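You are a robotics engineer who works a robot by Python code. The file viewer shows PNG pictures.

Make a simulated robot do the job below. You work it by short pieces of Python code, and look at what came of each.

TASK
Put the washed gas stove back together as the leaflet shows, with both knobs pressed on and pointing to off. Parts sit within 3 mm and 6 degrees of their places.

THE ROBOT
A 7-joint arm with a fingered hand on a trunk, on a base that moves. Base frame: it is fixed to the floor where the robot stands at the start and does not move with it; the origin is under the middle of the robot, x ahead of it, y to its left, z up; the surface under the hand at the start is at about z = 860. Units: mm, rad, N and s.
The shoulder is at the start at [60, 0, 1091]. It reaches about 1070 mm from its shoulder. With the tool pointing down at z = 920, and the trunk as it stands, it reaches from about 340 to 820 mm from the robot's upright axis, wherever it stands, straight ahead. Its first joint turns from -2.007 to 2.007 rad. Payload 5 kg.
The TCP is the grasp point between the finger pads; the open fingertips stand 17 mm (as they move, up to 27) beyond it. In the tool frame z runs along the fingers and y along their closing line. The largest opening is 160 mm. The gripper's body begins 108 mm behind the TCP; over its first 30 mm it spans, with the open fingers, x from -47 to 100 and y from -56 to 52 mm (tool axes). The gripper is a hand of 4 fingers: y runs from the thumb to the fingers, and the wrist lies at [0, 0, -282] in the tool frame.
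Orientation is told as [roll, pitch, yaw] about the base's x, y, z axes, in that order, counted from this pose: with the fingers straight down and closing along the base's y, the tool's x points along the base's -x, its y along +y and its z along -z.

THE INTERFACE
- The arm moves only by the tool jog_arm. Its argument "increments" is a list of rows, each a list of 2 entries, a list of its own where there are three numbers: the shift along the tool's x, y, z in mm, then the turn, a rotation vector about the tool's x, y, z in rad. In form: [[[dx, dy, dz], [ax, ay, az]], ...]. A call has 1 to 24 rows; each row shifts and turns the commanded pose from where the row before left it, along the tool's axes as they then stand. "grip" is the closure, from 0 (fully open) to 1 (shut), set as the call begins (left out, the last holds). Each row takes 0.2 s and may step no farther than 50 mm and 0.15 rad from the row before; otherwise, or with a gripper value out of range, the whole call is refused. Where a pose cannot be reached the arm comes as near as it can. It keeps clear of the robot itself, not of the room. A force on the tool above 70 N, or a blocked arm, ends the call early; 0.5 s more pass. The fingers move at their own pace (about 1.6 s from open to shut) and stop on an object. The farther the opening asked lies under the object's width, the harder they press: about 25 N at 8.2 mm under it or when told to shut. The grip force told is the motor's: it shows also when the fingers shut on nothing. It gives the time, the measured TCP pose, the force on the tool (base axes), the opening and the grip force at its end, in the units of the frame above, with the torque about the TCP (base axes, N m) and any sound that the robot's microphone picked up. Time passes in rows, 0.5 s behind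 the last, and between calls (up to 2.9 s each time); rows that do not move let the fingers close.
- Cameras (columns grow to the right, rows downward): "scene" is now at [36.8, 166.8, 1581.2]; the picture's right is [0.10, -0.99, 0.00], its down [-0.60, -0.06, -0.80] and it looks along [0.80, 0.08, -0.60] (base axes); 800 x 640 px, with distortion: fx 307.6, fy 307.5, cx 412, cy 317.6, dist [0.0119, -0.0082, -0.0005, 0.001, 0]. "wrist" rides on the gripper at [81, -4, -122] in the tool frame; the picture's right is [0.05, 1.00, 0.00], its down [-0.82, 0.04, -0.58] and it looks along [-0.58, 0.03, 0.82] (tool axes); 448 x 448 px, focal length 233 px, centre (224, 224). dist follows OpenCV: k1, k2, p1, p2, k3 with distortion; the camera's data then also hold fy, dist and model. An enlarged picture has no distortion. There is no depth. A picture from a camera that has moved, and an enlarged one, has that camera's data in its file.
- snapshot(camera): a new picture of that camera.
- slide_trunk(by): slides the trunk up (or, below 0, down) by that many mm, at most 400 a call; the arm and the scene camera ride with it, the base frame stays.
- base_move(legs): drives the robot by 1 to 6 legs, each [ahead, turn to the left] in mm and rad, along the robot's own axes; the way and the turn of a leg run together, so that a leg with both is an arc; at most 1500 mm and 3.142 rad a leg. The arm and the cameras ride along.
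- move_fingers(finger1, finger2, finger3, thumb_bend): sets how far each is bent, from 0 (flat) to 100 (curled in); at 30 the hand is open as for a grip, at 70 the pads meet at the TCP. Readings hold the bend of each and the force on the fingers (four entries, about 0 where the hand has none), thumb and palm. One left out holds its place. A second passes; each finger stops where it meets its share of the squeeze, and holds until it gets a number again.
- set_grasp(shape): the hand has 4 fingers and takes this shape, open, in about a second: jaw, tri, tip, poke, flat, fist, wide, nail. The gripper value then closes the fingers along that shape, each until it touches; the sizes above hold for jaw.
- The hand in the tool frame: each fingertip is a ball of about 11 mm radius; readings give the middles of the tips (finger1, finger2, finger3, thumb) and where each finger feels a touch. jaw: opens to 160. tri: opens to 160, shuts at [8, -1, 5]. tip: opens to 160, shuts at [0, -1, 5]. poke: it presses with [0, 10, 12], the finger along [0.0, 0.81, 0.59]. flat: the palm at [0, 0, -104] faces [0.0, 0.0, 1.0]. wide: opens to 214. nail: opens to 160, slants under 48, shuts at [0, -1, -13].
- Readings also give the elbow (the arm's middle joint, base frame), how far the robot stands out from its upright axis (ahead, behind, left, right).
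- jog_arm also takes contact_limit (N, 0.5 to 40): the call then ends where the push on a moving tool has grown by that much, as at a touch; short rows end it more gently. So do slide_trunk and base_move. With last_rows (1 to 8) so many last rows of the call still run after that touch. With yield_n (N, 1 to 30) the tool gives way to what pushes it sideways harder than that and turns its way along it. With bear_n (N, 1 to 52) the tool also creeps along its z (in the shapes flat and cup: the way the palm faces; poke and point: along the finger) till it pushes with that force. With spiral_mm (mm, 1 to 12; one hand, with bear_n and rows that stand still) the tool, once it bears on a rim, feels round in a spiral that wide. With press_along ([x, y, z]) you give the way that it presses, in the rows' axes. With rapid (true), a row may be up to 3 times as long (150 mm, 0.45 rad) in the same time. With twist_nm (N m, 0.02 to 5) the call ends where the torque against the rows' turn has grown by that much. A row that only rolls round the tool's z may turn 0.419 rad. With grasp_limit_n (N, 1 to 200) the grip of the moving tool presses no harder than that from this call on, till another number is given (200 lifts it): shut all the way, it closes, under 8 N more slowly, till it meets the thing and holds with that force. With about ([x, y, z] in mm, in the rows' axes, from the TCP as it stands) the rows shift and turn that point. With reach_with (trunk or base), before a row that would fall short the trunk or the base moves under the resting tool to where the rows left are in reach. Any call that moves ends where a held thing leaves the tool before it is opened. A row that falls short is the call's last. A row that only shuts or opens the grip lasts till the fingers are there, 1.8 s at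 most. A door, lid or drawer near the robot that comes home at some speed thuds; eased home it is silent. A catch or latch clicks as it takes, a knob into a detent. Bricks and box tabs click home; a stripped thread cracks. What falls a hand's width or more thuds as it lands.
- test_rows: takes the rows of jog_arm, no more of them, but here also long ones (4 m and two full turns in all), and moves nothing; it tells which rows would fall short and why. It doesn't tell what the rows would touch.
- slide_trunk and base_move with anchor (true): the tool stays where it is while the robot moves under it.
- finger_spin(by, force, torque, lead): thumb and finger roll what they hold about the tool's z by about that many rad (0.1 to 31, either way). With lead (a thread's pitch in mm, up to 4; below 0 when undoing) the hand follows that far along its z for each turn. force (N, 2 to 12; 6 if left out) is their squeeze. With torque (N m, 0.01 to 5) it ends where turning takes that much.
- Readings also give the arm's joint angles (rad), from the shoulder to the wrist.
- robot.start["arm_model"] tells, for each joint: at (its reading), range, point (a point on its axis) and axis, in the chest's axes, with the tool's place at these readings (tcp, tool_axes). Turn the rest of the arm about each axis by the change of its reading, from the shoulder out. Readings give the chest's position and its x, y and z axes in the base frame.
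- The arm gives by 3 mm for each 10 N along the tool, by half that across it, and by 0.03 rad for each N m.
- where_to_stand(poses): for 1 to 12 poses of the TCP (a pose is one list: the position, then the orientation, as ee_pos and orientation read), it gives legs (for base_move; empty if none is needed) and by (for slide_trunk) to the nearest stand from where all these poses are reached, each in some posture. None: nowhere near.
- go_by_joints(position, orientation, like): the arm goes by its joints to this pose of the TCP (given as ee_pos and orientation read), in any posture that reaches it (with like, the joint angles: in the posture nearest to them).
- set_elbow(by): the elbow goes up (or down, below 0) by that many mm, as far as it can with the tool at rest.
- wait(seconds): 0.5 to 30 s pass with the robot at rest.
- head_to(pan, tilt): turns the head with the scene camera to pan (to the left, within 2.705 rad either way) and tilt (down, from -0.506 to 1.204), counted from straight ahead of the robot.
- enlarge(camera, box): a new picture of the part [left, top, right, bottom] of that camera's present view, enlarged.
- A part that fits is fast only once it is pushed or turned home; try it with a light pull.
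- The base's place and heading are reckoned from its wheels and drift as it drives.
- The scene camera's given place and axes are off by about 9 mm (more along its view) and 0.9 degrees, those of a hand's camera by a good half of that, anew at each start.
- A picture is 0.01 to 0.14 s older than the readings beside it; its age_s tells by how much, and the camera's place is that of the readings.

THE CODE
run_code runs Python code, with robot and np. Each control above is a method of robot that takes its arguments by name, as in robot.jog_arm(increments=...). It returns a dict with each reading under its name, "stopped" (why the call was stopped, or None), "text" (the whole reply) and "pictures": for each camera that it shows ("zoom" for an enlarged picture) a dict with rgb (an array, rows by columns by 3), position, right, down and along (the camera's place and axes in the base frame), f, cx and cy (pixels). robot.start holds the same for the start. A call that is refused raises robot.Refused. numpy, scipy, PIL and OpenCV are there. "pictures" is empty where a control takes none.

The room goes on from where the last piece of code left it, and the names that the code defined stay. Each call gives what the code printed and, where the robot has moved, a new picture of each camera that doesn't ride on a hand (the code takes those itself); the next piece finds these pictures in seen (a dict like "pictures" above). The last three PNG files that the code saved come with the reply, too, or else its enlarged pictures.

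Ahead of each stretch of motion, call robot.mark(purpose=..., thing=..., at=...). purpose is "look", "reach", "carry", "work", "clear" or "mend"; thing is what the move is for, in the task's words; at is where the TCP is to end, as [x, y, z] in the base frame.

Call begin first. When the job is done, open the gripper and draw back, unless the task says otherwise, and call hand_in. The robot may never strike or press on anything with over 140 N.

Request:
begin()

```text
The code runs in /workdir/runs/start0.
clock: 0.0
ee_pos: [521.0, -59.6, 1108.3]
orientation: [0.0, -0.001, -0.001]
ft_force: [0.6, -0.5, 0.1]
wrist_torque: [0.02, 0.0, -0.01]
gripper_width: 159.8
grip_force: 0.3
shape: jaw
bend: [30.0, 30.0, 30.0, 30.0]
finger forces: [0.0, 0.0, 0.1, 0.1, 0.0, 0.1]
fingertips: [[29.7, 90.3, 7.1], [-0.5, 89.9, 7.2], [-30.2, 89.4, 7.6], [0.5, -91.9, 3.9]]
joint angles: [0.063, 0.101, -0.072, 1.784, -0.426, 1.492, -2.14]
elbow: [136.5, -6.8, 1469.1]
trunk travel left (down, up): [-700.0, 290.0]
robot x, y, heading: [3.2, -1.2, 0.006]
stands out: [585.0, 302.0, 345.0, 345.0]
chest position: [0.2, 1.2, 1090.4]
chest axes: [[1.0, 0.0, 0.0], [0.0, 1.0, 0.0], [0.0, 0.0, 1.0]]
head pan, tilt: [0.105, 0.644]
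at 0 s; pictures: scene
```

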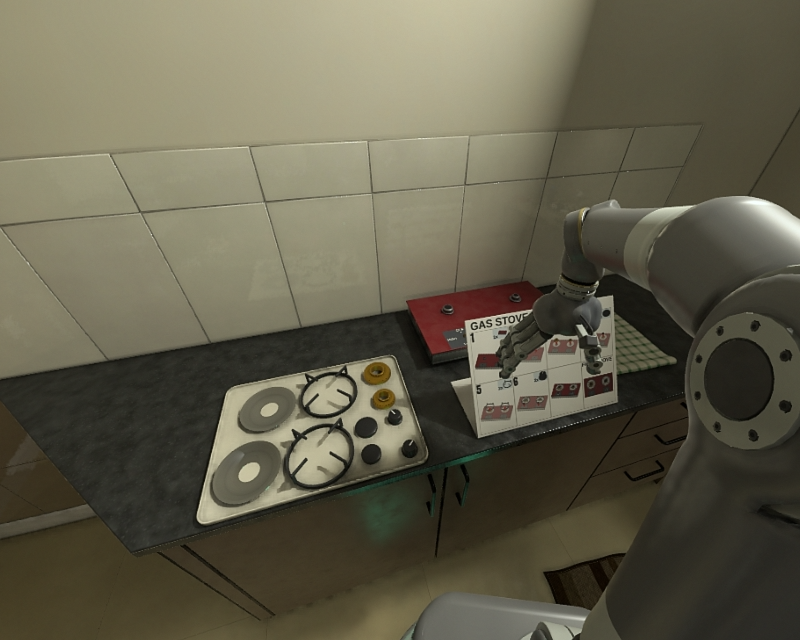

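```python
from PIL import Image
print(robot.start.keys())
print(robot.start['arm_model'])
for k,v in robot.start['pictures']['scene'].items():
    if k!='rgb': print(k,v)
def save(p,name,scale=1):
    im=Image.fromarray(p['rgb'])
    if scale!=1: im=im.resize((int(im.width*scale),int(im.height*scale)),Image.LANCZOS)
    im.save(name)
r=robot.enlarge(camera='scene',box=[455,285,635,445]); zl=r['pictures']['zoom']; save(zl,'leaf.png')
print({k:v for k,v in zl.items() if k!='rgb'}, zl['rgb'].shape)
r=robot.enlarge(camera='scene',box=[190,340,440,535]); zt=r['pictures']['zoom']; save(zt,'tray.png')
r=robot.snapshot(camera='wrist'); w0=r['pictures']['wrist']; save(w0,'w0.png',2)
print({k:v for k,v in w0.items() if k!='rgb'})
```

```text
dict_keys(['stopped', 'text', 'clock', 'ee_pos', 'orientation', 'ft_force', 'wrist_torque', 'gripper_width', 'grip_force', 'shape', 'bend', 'finger forces', 'fingertips', 'joint angles', 'elbow', 'trunk travel left (down, up)', 'robot x, y, heading', 'stands out', 'chest position', 'chest axes', 'head pan, tilt', 'pictures', 'arm_model'])
{'at': [0.06196, 0.10158, -0.07138, 1.78425, -0.42516, 1.49156, -2.1389], 'range': [[-1.95477, 1.95477], [-0.31416, 2.70526], [-2.56563, 2.56563], [0.03491, 2.56563], [-2.86234, 2.86234], [-2.86234, 2.86234], [-3.00197, 3.00197]], 'point': [[60.0, 0.0, -99.9], [60.0, 0.0, 0.1], [71.7, -0.8, 115.5], [138.1, -7.7, 381.0], [268.8, -25.2, 379.6], [520.6, -59.5, 296.9], [520.7, -59.5, 226.9]], 'axis': [[0.0, 0.0, -1.0], [0.0619, 0.9981, 0.0], [0.1012, -0.0063, 0.9948], [0.1326, 0.9911, -0.0072], [0.9422, -0.1283, -0.3095], [0.4659, 0.7299, -0.5001], [0.0, 0.0001, -1.0]], 'slides': [False, False, False, False, False, False, False], 'tcp': [520.7, -59.5, 15.1], 'tool_axes': [[-1.0, 0.0, 0.0], [0.0, 1.0, 0.0001], [0.0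, 0.0001, -1.0]]}
position [  36.8  166.8 1581.2]
right [ 0.1046 -0.9945  0.    ]
down [-0.5966 -0.0628 -0.8001]
along [ 0.7957  0.0836 -0.5999]
f 307.6
cx 412.0
cy 317.6
fy 307.5
dist [ 0.0119 -0.0082 -0.0005  0.001   0.    ]
model radial
age_s 0.053
{'position': array([  36.8,  166.8, 1581.2]), 'right': array([ 0.1046, -0.9945,  0.    ]), 'down': array([-0.5966, -0.0628, -0.8001]), 'along': array([ 0.7957,  0.0836, -0.5999]), 'f': 1231.8, 'cx': -129.5, 'cy': 130.5, 'age_s': 0.053} (640, 800, 3)
{'position': array([ 441.5,  -62.9, 1229.5]), 'right': array([-5.230e-02,  9.987e-01, -3.000e-04]), 'down': array([0.8161, 0.0429, 0.5762]), 'along': array([ 0.5755,  0.0298, -0.8172]), 'f': 232.6, 'cx': 224.0, 'cy': 224.0, 'age_s': 0.05}
at 0 s; pictures: leaf.png, tray.png, w0.png
```

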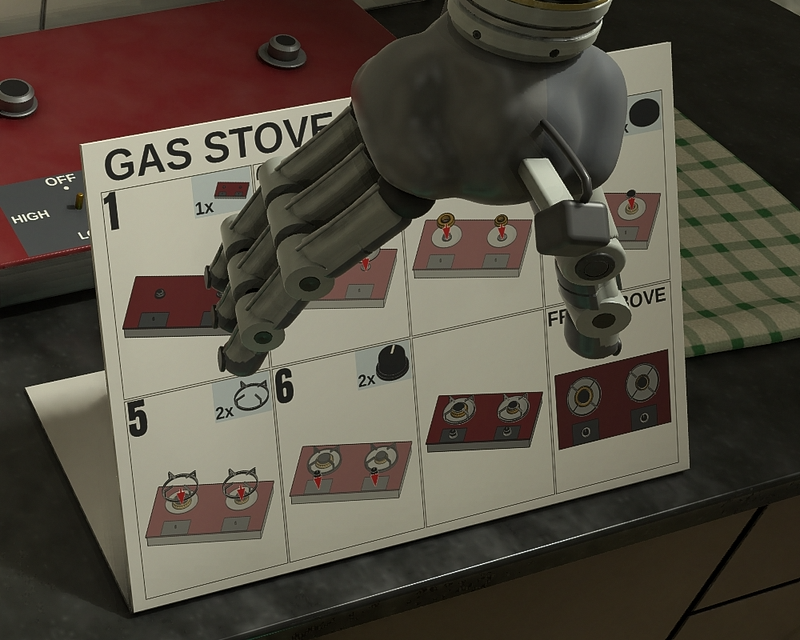

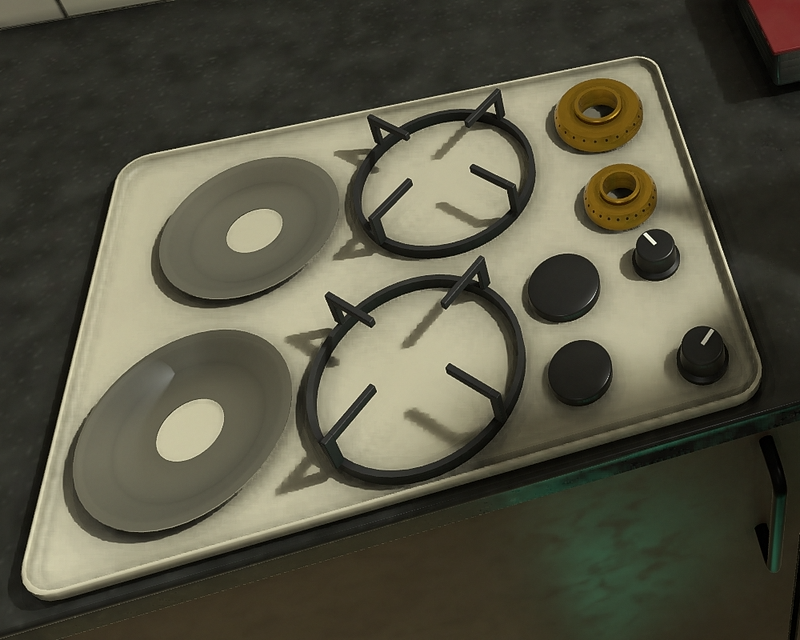

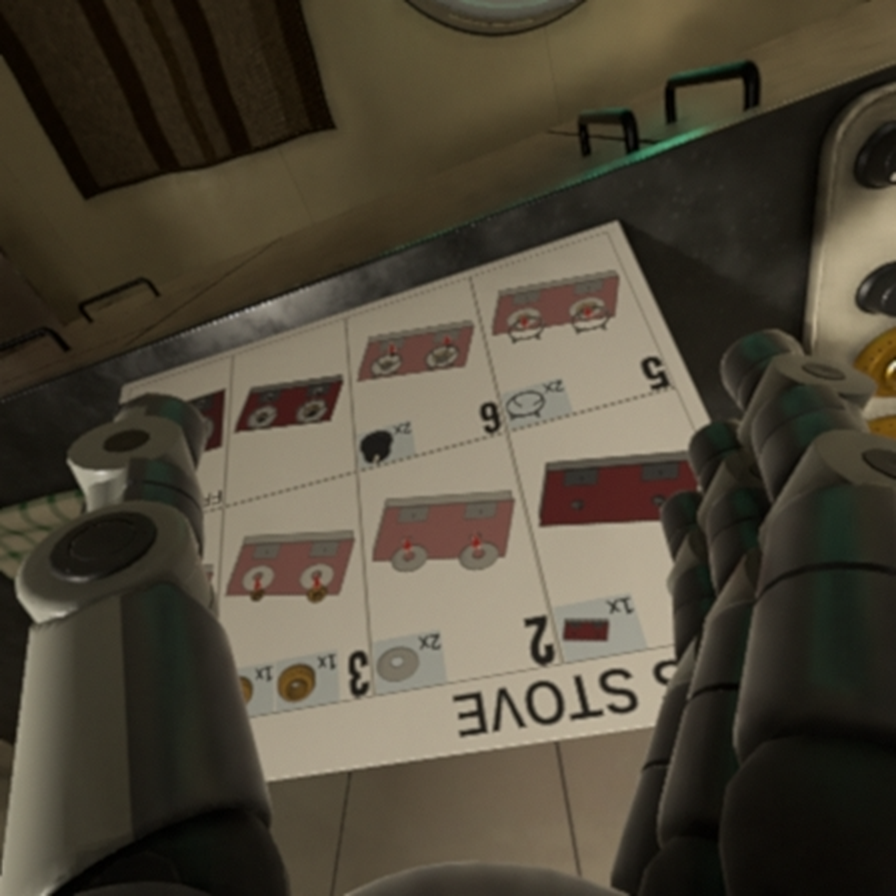

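```python
r=robot.enlarge(camera='scene',box=[545,360,625,424]); save(r['pictures']['zoom'],'a.png')
r=robot.enlarge(camera='scene',box=[400,270,550,390]); zs=r['pictures']['zoom']; save(zs,'b.png')
r=robot.enlarge(camera='wrist',box=[90,110,350,370]); Image.fromarray(r['pictures']['zoom']['rgb']).rotate(180).resize((900,900),Image.LANCZOS).save('c.png')
```

```text
at 0 s; pictures: a.png, b.png, c.png
```

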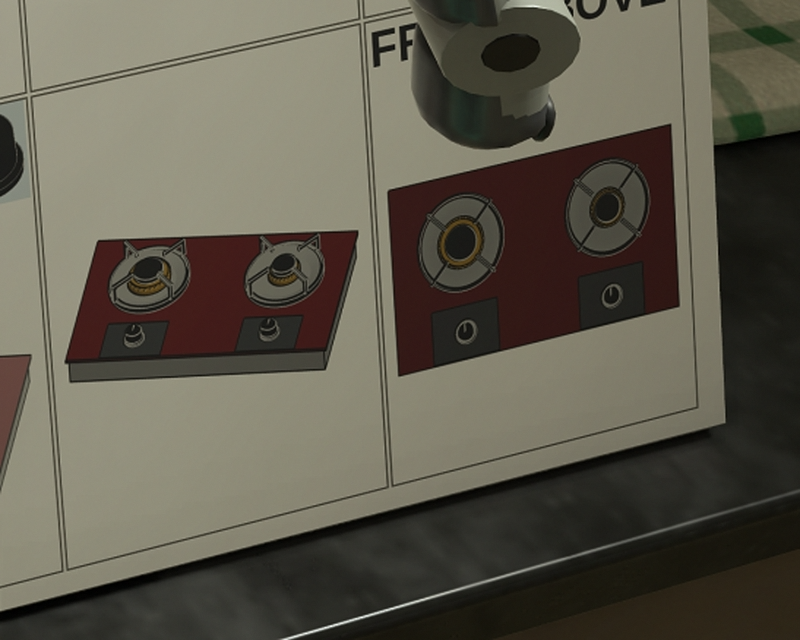

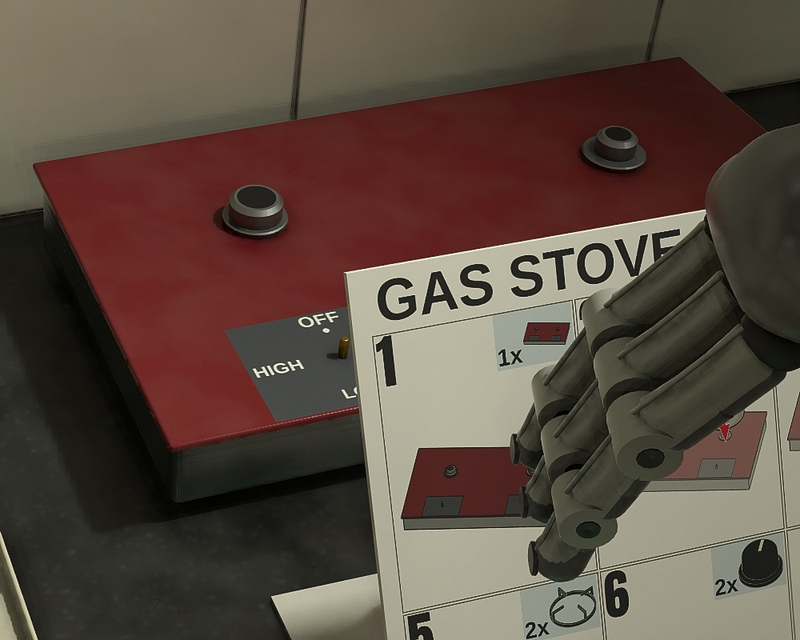

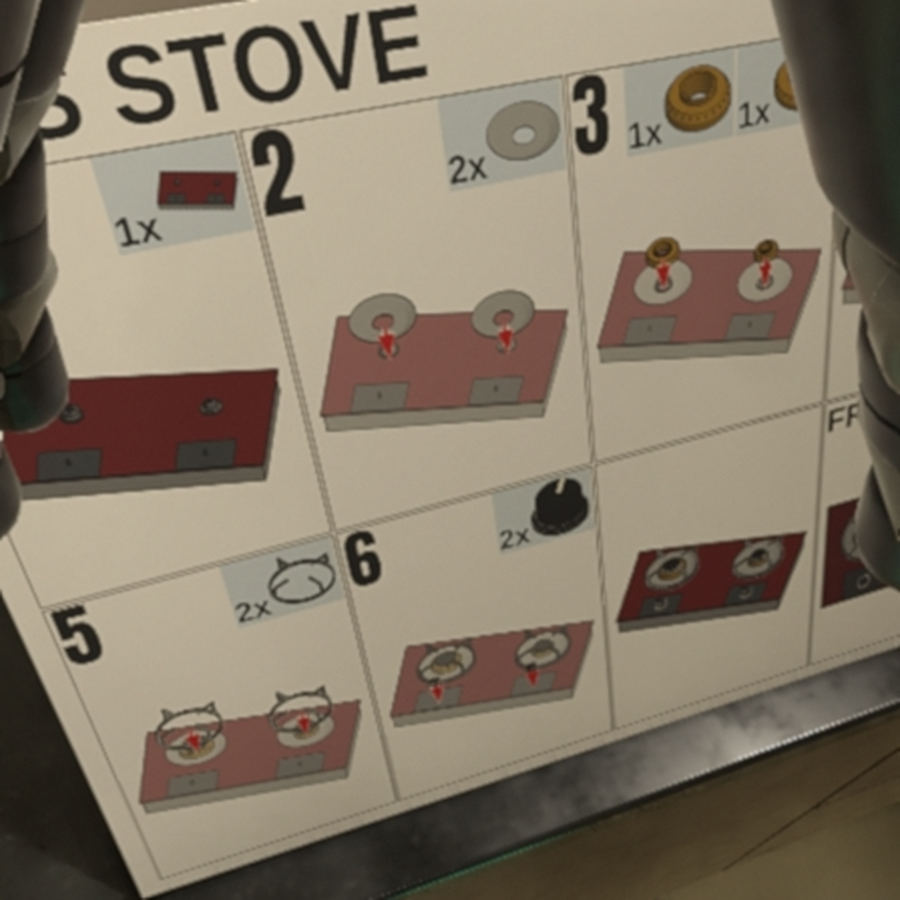

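```python
import cv2
from scipy.spatial.transform import Rotation as Rot
np.set_printoptions(precision=2,suppress=True,linewidth=150)
def cam_R(p): 
    M=np.array([p['right'],p['down'],p['along']],float)
    U,S,Vt=np.linalg.svd(M); return U@Vt
def ray(p,u,v):
    if 'dist' in p and p['dist'] is not None:
        K=np.array([[p['f'],0,p['cx']],[0,p.get('fy',p['f']),p['cy']],[0,0,1]])
        x,y=cv2.undistortPoints(np.array([[[u,v]]],float),K,np.array(p['dist'],float))[0,0]
    else:
        x,y=(u-p['cx'])/p['f'],(v-p['cy'])/p['f']
    d=cam_R(p).T@np.array([x,y,1.]); return d/np.linalg.norm(d)
def hit(p,u,v,z):
    d=ray(p,u,v); o=np.array(p['position'],float); return o+d*(z-o[2])/d[2]
def proj(p,X):
    X=np.atleast_2d(np.array(X,float)); c=(X-np.array(p['position']))@cam_R(p).T
    x,y=c[:,0]/c[:,2],c[:,1]/c[:,2]
    if 'dist' in p and p['dist'] is not None:
        k1,k2,p1,p2,k3=p['dist']; r2=x*x+y*y; s=1+k1*r2+k2*r2**2+k3*r2**3
        x,y=x*s+2*p1*x*y+p2*(r2+2*x*x), y*s+p1*(r2+2*y*y)+2*p2*x*y
    return np.stack([p['cx']+p['f']*x,p['cy']+p.get('fy',p['f'])*y],1)
def topdown(p,z,x0,x1,y0,y1,s=2,grid=50):
    xs=np.arange(x1,x0,-1/s); ys=np.arange(y1,y0,-1/s)
    Y,X=np.meshgrid(ys,xs)
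    uv=proj(p,np.stack([X.ravel(),Y.ravel(),np.full(X.size,z)],1)).reshape(X.shape+(2,)).astype(np.float32)
    im=cv2.remap(p['rgb'],uv[...,0],uv[...,1],cv2.INTER_CUBIC).copy()
    if grid:
        for x in range(int(np.ceil(x0/grid)*grid),int(x1),grid):
            r=int((x1-x)*s); cv2.line(im,(0,r),(12,r),(0,255,255),1); cv2.putText(im,str(x),(14,r+4),0,0.4,(0,255,255),1)
        for y in range(int(np.ceil(y0/grid)*grid),int(y1),grid):
            c=int((y1-y)*s); cv2.line(im,(c,0),(c,12),(0,255,255),1); cv2.putText(im,str(y),(c-12,24),0,0.4,(0,255,255),1)
    return im
s0=robot.start['pictures']['scene']
Image.fromarray(topdown(s0,860,300,1100,-700,900,s=0.8,grid=100)).save('a.png')
Image.fromarray(topdown(zt,865,400,900,100,750,s=1.6)).save('b.png')
for n,(u,v) in dict(leafBL=(135,612),leafBR=(689,468),leafBack=(26,387)).items(): print(n,hit(zl,u,v,860))
for n,(u,v) in dict(bot=(176,502)).items(): print(n,hit(zs,u,v,860))
for z in (900,910,920,930):
    print(z,[hit(zs,u,v,z) for u,v in [(171,450),(34,164),(681,57),(255,220),(614,155),(343,358)]])
```

```text
leafBL [499.05  44.75 860.  ]
leafBR [ 654.67 -356.56  860.  ]
leafBack [681.01 115.08 860.  ]
bot [749.55 173.8  860.  ]
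900 [array([752.75, 178.57, 900.  ]), array([1048.89,  296.61,  900.  ]), array([1262.  , -214.38,  900.  ]), array([994.22, 131.67, 900.  ]), array([1106.64, -135.87,  900.  ]), array([848.59,  73.95, 900.  ])]
910 [array([742.24, 178.4 , 910.  ]), array([1034.04,  294.71,  910.  ]), array([1244.01, -208.78,  910.  ]), array([980.17, 132.19, 910.  ]), array([1090.94, -131.43,  910.  ]), array([836.67,  75.32, 910.  ])]
920 [array([731.73, 178.23, 920.  ]), array([1019.18,  292.8 ,  920.  ]), array([1226.03, -203.19,  920.  ]), array([966.11, 132.71, 920.  ]), array([1075.23, -126.98,  920.  ]), array([824.76,  76.68, 920.  ])]
930 [array([721.22, 178.05, 930.  ]), array([1004.32,  290.89,  930.  ]), array([1208.04, -197.59,  930.  ]), array([952.06, 133.22, 930.  ]), array([1059.53, -122.54,  930.  ]), array([812.84,  78.04, 930.  ])]
at 0 s; pictures: a.png, b.png
```

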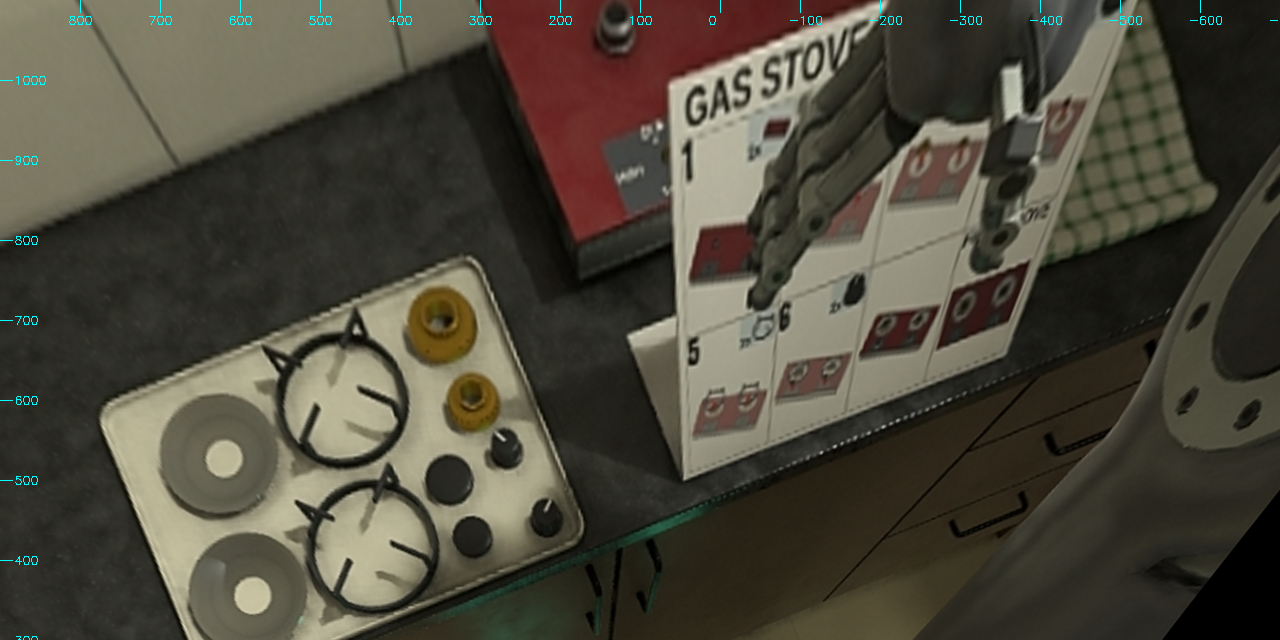

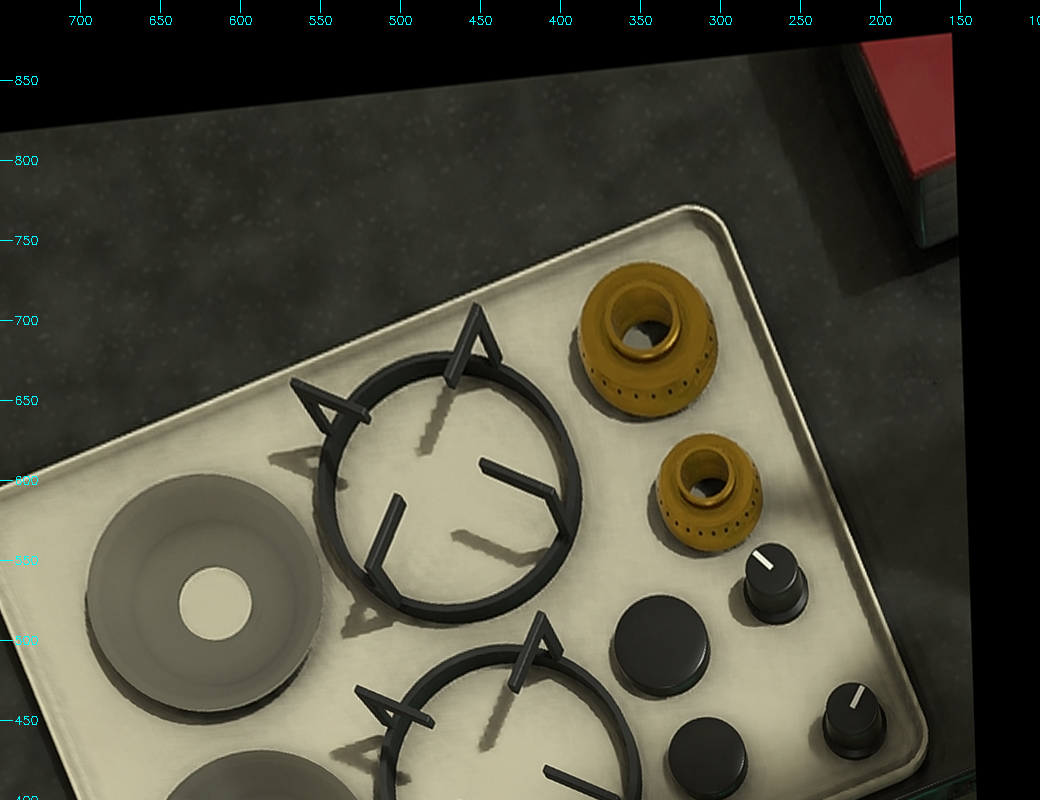

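```python
def zoom(cam,cx,cy,w=133):
    h=w*0.8 if cam=='scene' else w
    W,H=(800,640) if cam=='scene' else (448,448)
    l=min(max(0,cx-w/2),W-w); t=min(max(0,cy-h/2),H-h)
    return robot.enlarge(camera=cam,box=[int(l),int(t),int(l+w),int(t+h)])['pictures']['zoom']
Z0={}
for n,(u,v) in dict(p1=(268,410),p2=(247,472),g1=(330,390),g2=(320,452),b=(385,390),k=(390,440),sl=(450,325),sr=(510,310)).items():
    Z0[n]=zoom('scene',u,v)
save(Z0['b'],'a.png'); save(Z0['p2'],'b.png')
zz=zoom('scene',460,328,66); save(zz,'c.png'); Z0['stem']=zz
th=np.arctan2(654.67-499.05,44.75+356.56); print(np.degrees(th))
N=np.array([np.cos(th),np.sin(th),0]); T=np.array([-np.sin(th),np.cos(th),0])
def nt(X): X=np.array(X,float); return np.array([X@N,X@T,X[2]])
o=np.array(zl['position'])
for uv,t0 in (((81,144),nt([499.05,44.75,860])[1]),((671,42),nt([654.67,-356.56,860])[1])):
    d=ray(zl,*uv); X=o+d*(t0-o@T)/(d@T); print('leaf top',X,nt(X))
print('edge',nt(hit(s0,135,550,860)),nt(hit(s0,430,464,860)),nt(hit(s0,680,393,860)))
print('floor',nt(hit(s0,275,615,0)),nt(hit(s0,437,556,100)),'wall',nt(hit(s0,208,342,860)))
for z in (200,300,400): print(z,hit(w0,250,17,z),hit(s0,450,594,z),hit(s0,580,608,z),hit(s0,410,630,z))
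```

```text
21.19529758357977
leaf top [ 644.78  101.26 1122.67] [ 637.78 -138.71 1122.67]
leaf top [ 797.11 -301.32 1126.3 ] [ 634.25 -569.13 1126.3 ]
edge [435.48 609.41 860.  ] [449.05   1.57 860.  ] [ 460.94 -770.63  860.  ]
floor [473.83 571.3    0.  ] [463.8  -59.39 100.  ] wall [1072.61  622.46  860.  ]
200 [320.25  17.04 200.  ] [324.1   67.98 200.  ] [ 332.97 -359.64  200.  ] [222.81 193.69 200.  ]
300 [332.03   9.28 300.  ] [303.3   75.13 300.  ] [ 311.52 -321.53  300.  ] [209.34 191.74 300.  ]
400 [343.81   1.51 400.  ] [282.5   82.29 400.  ] [ 290.08 -283.41  400.  ] [195.88 189.79 400.  ]
at 0 s; pictures: a.png, b.png, c.png
```

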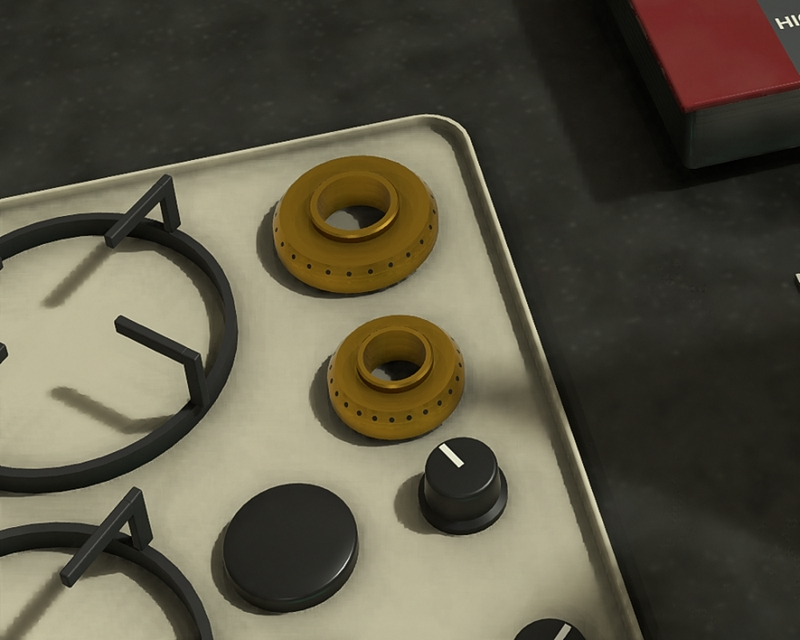

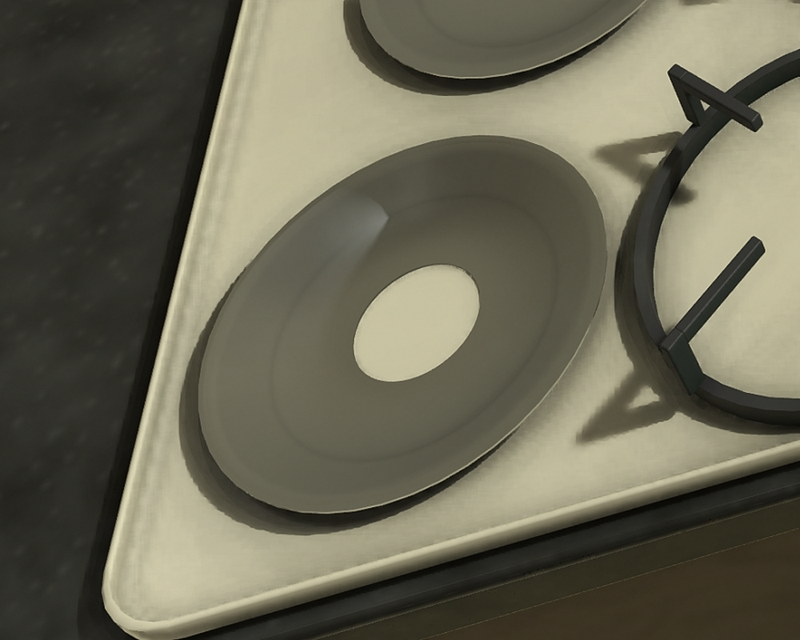

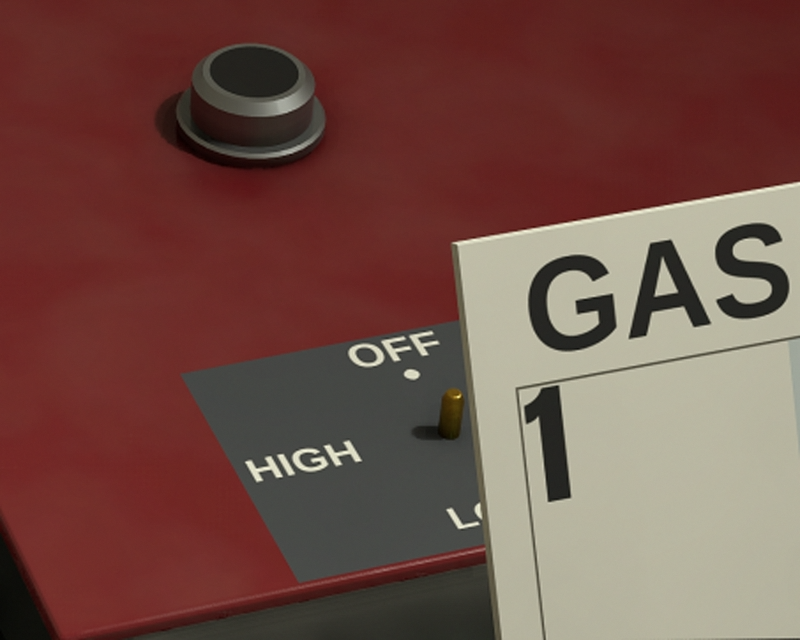

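```python
for poses in ([[980,132,930,0,0,0.37]],[[1091,-131,930,0,0,0.37]],[[980,132,930,0,0,0.37],[1091,-131,930,0,0,0.37]],
              [[980,132,930,0,0,0.37],[1091,-131,930,0,0,0.37],[523,615,880,0,0,1.0],[355,585,880,0,0,1.0]],
              [[980,132,930,0,-0.35,0.37],[1091,-131,930,0,-0.35,0.1],[523,615,880,0,-0.35,1.2],[355,585,880,0,-0.35,1.3]]):
    try:
        r=robot.where_to_stand(poses=poses); print(r['text'] if isinstance(r,dict) else r)
    except Exception as e: print('ERR',e)
zz=zoom('wrist',250,30,150); save(zz,'a.png',2)
zz=zoom('wrist',150,205,75); save(zz,'b.png',2)
zz=zoom('scene',500,590,260); save(zz,'c.png')
```

```text
legs: None
by: None
legs: None
by: None
legs: None
by: None
legs: None
by: None
legs: [[0.0, -0.785], [318.2, 0.0], [0.0, 1.833]]
by: 100.0
at 0 s; pictures: scene, a.png, b.png, c.png
```

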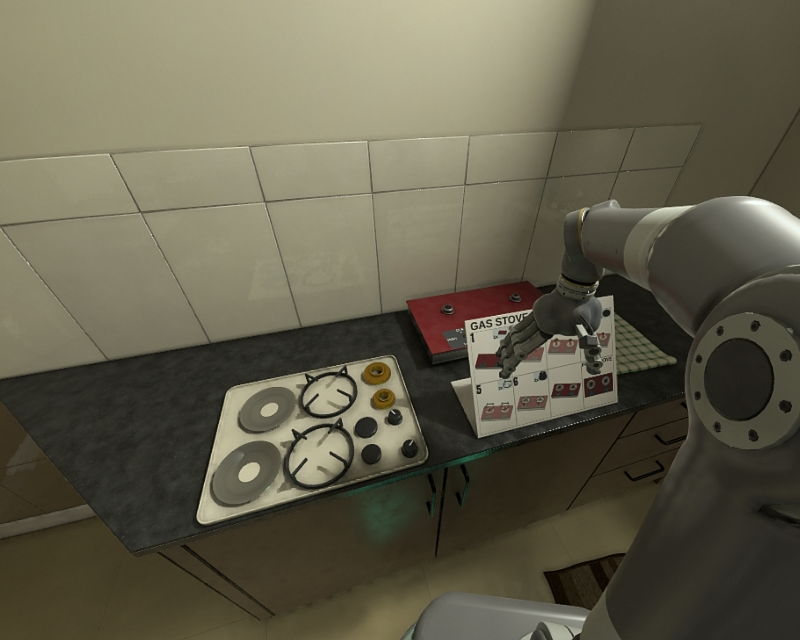

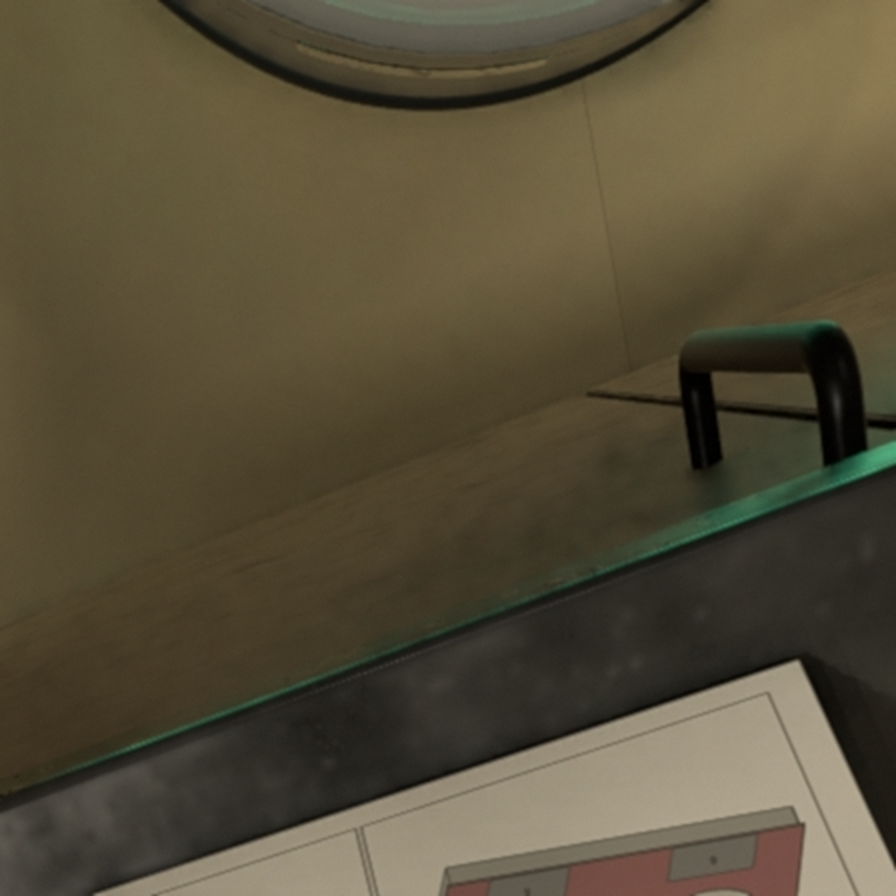

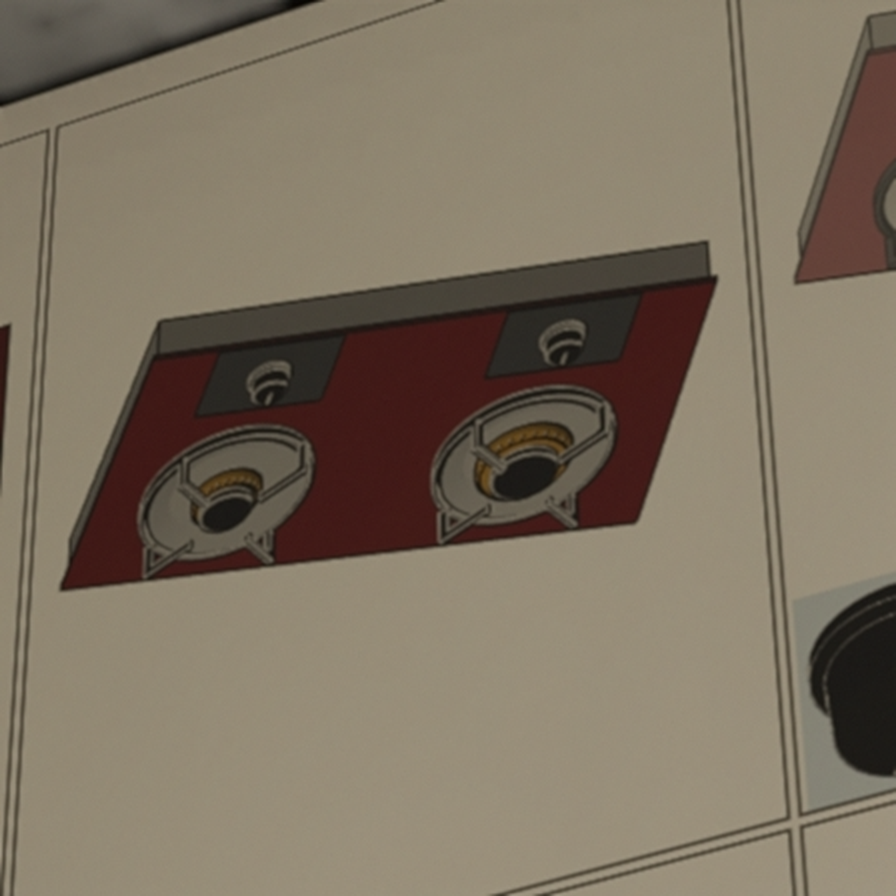

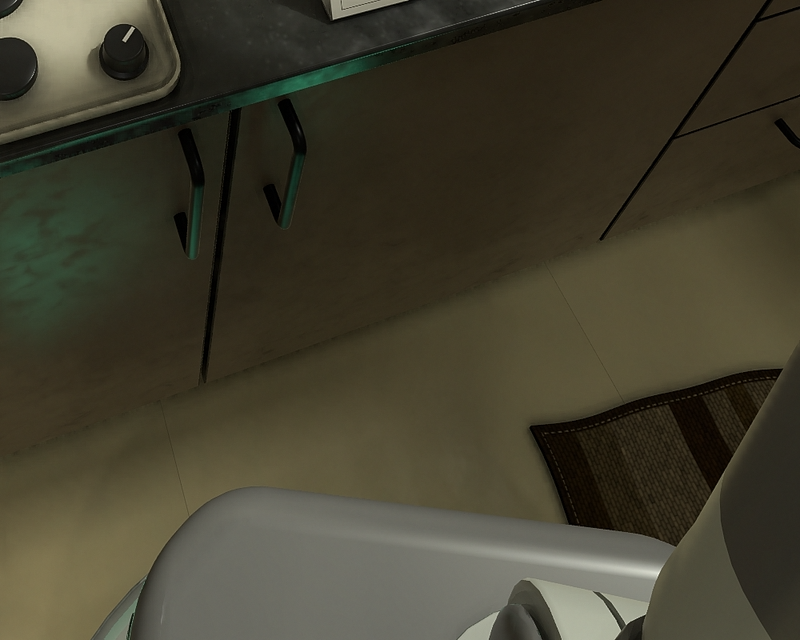

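```python
zw=zoom('wrist',250,30,150); zc=zoom('scene',500,590,260)
for z in (50,100,150,200,250,300):
    print(z,[hit(zw,u/2,v/2,z)[:2] for u,v in [(160,0),(280,78),(435,110),(590,75),(712,0)]],[hit(zc,u,v,z)[:2] for u,v in [(91,640),(146,578)]])
# triangulate the cabinet door corner and counter edge
def tri(obs):
    A=np.zeros((3,3)); b=np.zeros(3)
    for p,u,v in obs:
        d=ray(p,u,v); M=np.eye(3)-np.outer(d,d); A+=M; b+=M@np.array(p['position'])
    X=np.linalg.solve(A,b); return X,[np.round(proj(p,X)[0]-[u,v],1) for p,u,v in obs]
X,e=tri([(zw,587/2,393/2),(zc,203,383)]); print(X,nt(X),e)
X,e=tri([(zw,800/2,659/2),(zc,333,20)]); print(X,nt(X),e)
for z in (0,80,100): print(z,nt(hit(zw,587/2,393/2,z)),nt(hit(zc,203,383,z)))
print('edge w',nt(hit(zw,0,810/2,860)),nt(hit(zw,448,478/2,860)))
AM=robot.start['arm_model']
def fk(q):
    Rm=np.eye(3); t=np.zeros(3); pts=[]
    for i in range(7):
        a=np.array(AM['axis'][i]); a/=np.linalg.norm(a); p=np.array(AM['point'][i])
        pts.append(Rm@p+t)
        Ri=Rot.from_rotvec(a*(q[i]-AM['at'][i])).as_matrix()
        t=t+Rm@(p-Ri@p); Rm=Rm@Ri
    return Rm@np.array(AM['tcp'])+t, Rm@np.array(AM['tool_axes']).T, np.array(pts)
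print(fk(robot.start['joint angles']))
```

```text
50 [array([ 264.98, -154.67]), array([297.08, -78.85]), array([307.16,  20.91]), array([285.41, 117.02]), array([247.15, 186.31])] [array([211.32, 231.1 ]), array([268.09, 173.95])]
100 [array([ 272.46, -150.78]), array([303.2 , -78.17]), array([312.86,  17.36]), array([292.03, 109.4 ]), array([255.39, 175.75])] [array([205.62, 229.  ]), array([260.54, 173.71])]
150 [array([ 279.94, -146.89]), array([309.32, -77.5 ]), array([318.55,  13.81]), array([298.65, 101.77]), array([263.63, 165.18])] [array([199.92, 226.9 ]), array([252.99, 173.48])]
200 [array([ 287.43, -143.  ]), array([315.44, -76.82]), array([324.25,  10.26]), array([305.26,  94.14]), array([271.87, 154.62])] [array([194.22, 224.8 ]), array([245.43, 173.25])]
250 [array([ 294.91, -139.11]), array([321.57, -76.14]), array([329.94,   6.7 ]), array([311.88,  86.51]), array([280.1 , 144.05])] [array([188.52, 222.7 ]), array([237.88, 173.01])]
300 [array([ 302.39, -135.22]), array([327.69, -75.47]), array([335.64,   3.15]), array([318.5 ,  78.89]), array([288.34, 133.49])] [array([182.82, 220.6 ]), array([230.33, 172.78])]
[445.48 124.21 128.58] [460.25 -45.25 128.58] [array([-4. , -4.5]), array([-4.5, -5.3])]
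[488.05  51.64 882.31] [ 473.7  -128.3   882.31] [array([-5.7, -8.3]), array([-3.7, -4.7])]
0 [475.83 -20.53   0.  ] [485.34 -65.9    0.  ]
80 [470.18 -33.4   80.  ] [465.57 -55.37  80.  ]
100 [468.76 -36.61 100.  ] [460.63 -52.74 100.  ]
edge w [ 455.43 -319.32  860.  ] [452.61 -95.49 860.  ]
(array([520.56, -60.44,  15.47]), array([[-1.,  0.,  0.],
       [ 0.,  1., -0.],
       [-0., -0., -1.]]), array([[ 60.  ,   0.  , -99.9 ],
       [ 60.  ,   0.  ,   0.1 ],
       [ 71.63,  -0.81, 115.51],
       [137.87,  -7.79, 381.05],
       [268.54, -25.51, 379.76],
       [520.35, -60.24, 297.27],
       [520.48, -60.29, 227.27]]))
at 0 s; pictures: 026_zoom.png, 027_zoom.png
```

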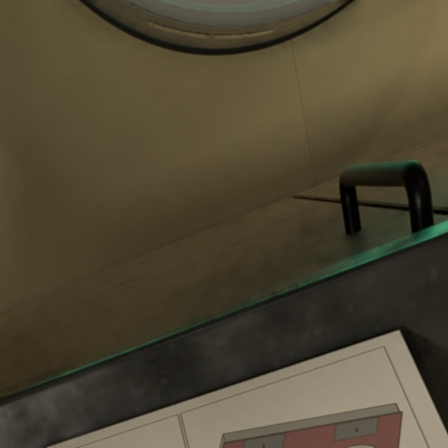

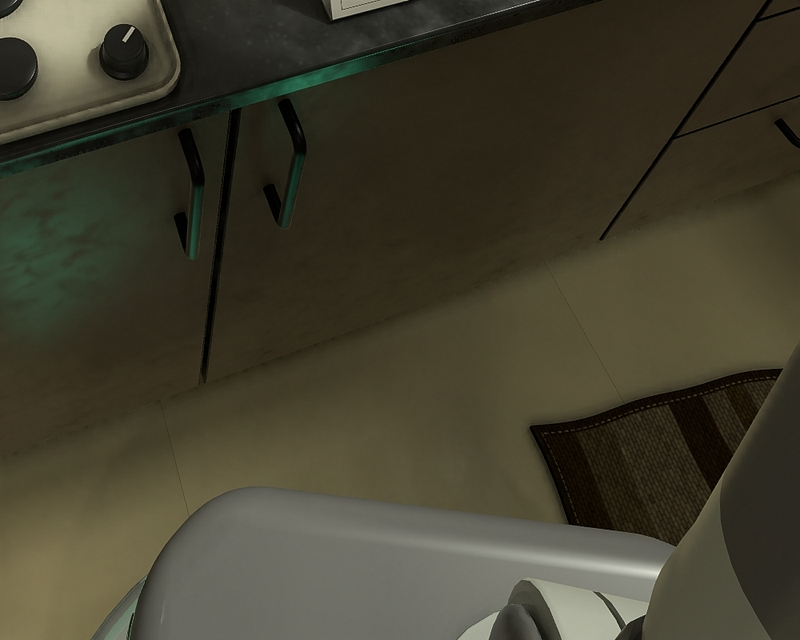

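```python
def W(n,t,z): return N*n+T*t+np.array([0,0,z])
def show(r):
    keys=['stopped','clock','ee_pos','orientation','ft_force','wrist_torque','gripper_width','grip_force','bend','finger forces','fingertips','joint angles','elbow','chest position','robot x, y, heading']
    print(r['text'])
robot.mark(purpose='reach',thing='drip plate on the tray (stand for tray and stove)',at=[float(v) for v in W(654,-320,1218)])
r=robot.slide_trunk(by=110); print(r['stopped'],r['ee_pos'],r['chest position'])
r=robot.base_move(legs=[[0,-1.207],[130,0],[200,1.571]]); show(r)
last=r
w1=robot.snapshot(camera='wrist')['pictures']['wrist']; save(w1,'w.png',2)
```

```text
None [520.7, -59.4, 1215.6] [-0.8, 0.5, 1199.2]
clock: 9.9
ee_pos: [717.3, -38.7, 1217.6]
orientation: [-0.001, 0.0, 0.408]
ft_force: [0.8, -0.8, 0.0]
wrist_torque: [-0.03, -0.02, -0.01]
gripper_width: 159.8
grip_force: 0.0
shape: jaw
bend: [30.0, 30.0, 30.0, 30.0]
finger forces: [0.0, 0.0, 0.0, 0.0, 0.0, 0.1]
fingertips: [[29.6, 89.3, 6.2], [0.4, 89.6, 6.0], [-29.3, 90.1, 5.6], [0.5, -91.9, 3.9]]
joint angles: [0.065, 0.101, -0.068, 1.778, -0.429, 1.499, -2.14]
elbow: [346.4, -143.7, 1579.4]
trunk travel left (down, up): [-808.0, 182.0]
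robot x, y, heading: [217.8, -189.4, 0.41]
stands out: [585.0, 302.0, 345.0, 345.0]
chest position: [216.9, -192.2, 1199.5]
chest axes: [[0.9176, 0.3975, 0.0002], [-0.3975, 0.9176, 0.0], [-0.0002, -0.0001, 1.0]]
head pan, tilt: [0.105, 0.644]
cut short: leg 3
at 10 s; pictures: scene, w.png
```

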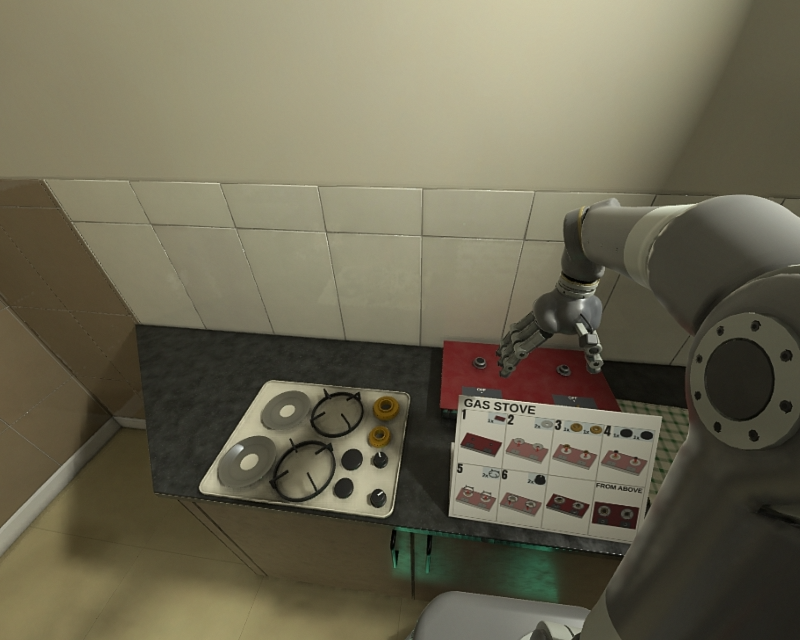

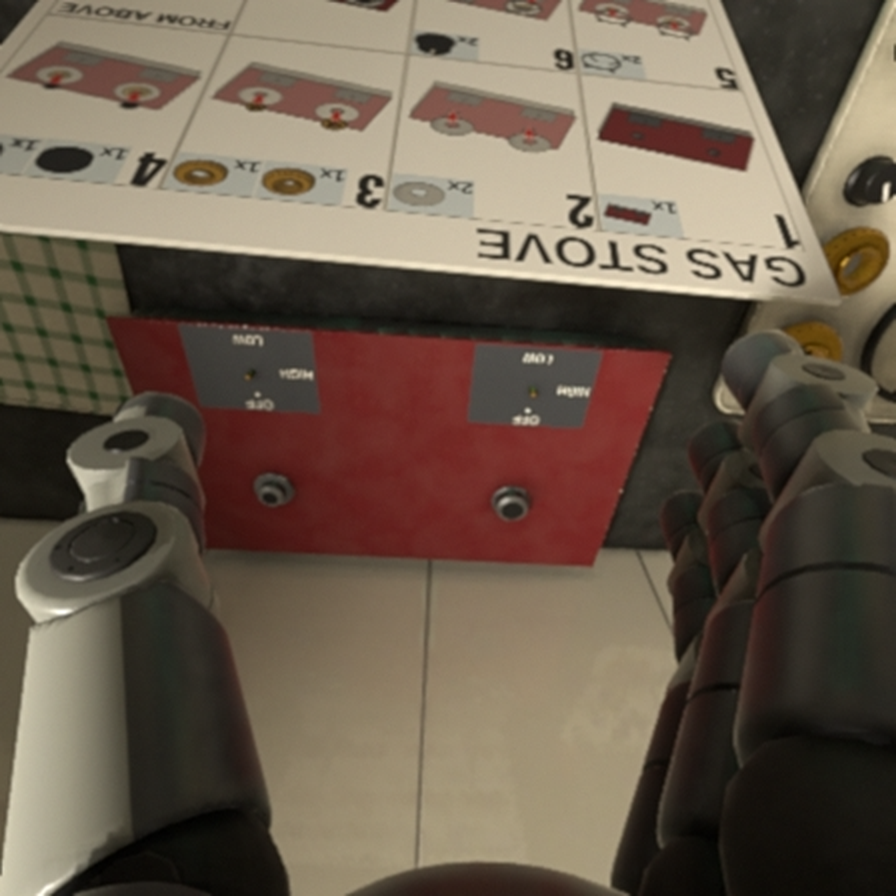

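```python
print(last['stopped'], nt([217.8,-189.4,0]))
s1=seen['scene']; print({k:v for k,v in s1.items() if k!='rgb'})
print({k:v for k,v in w1.items() if k!='rgb'})
Z1={}
for n,(u,v) in dict(p1=(286,410),p2=(247,461),g1=(338,412),g2=(303,470),b=(380,425),k=(365,478),sl=(485,375),sr=(570,380),l1=(510,430),l2=(605,445),l3=(510,495),l4=(600,505)).items():
    Z1[n]=zoom('scene',u,v)
Z1['wl']=zoom('wrist',268,195,75); Z1['wr']=zoom('wrist',125,188,75); Z1['wbl']=zoom('wrist',268,252,75); Z1['wbr']=zoom('wrist',137,245,75)
Z1['wleaf1']=zoom('wrist',380,125,100); Z1['wcl']=zoom('wrist',320,180,75); Z1['wcr']=zoom('wrist',75,165,75)
def mosaic(ps,name,cols=2,scale=1):
    ims=[p['rgb'] if isinstance(p,dict) else p for p in ps]
    h=max(i.shape[0] for i in ims); w=max(i.shape[1] for i in ims); rows=(len(ims)+cols-1)//cols
    M=np.zeros((rows*h,cols*w,3),np.uint8)
    for k,i in enumerate(ims): M[(k//cols)*h:(k//cols)*h+i.shape[0],(k%cols)*w:(k%cols)*w+i.shape[1]]=i
    save({'rgb':M},name,scale)
mosaic([Z1['wl'],Z1['wr'],Z1['wbl'],Z1['wbr']],'a.png',2,1)
save(Z1['l4'],'b.png'); save(Z1['l2'],'c.png')
```

```text
None [ 134.59 -255.33    0.  ]
{'position': array([ 183.8,  -24. , 1689.2]), 'right': array([ 0.49, -0.87,  0.  ]), 'down': array([-0.52, -0.29, -0.8 ]), 'along': array([ 0.7 ,  0.39, -0.6 ]), 'f': 307.6, 'cx': 412.0, 'cy': 317.6, 'fy': 307.5, 'dist': array([ 0.01, -0.01, -0.  ,  0.  ,  0.  ]), 'model': 'radial', 'age_s': 0.052}
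{'position': array([ 645.9,  -74.8, 1339.9]), 'right': array([-0.44,  0.9 , -0.  ]), 'down': array([0.73, 0.36, 0.58]), 'along': array([ 0.52,  0.26, -0.82]), 'f': 232.6, 'cx': 224.0, 'cy': 224.0, 'age_s': 0.049}
at 10 s; pictures: a.png, b.png, c.png
```

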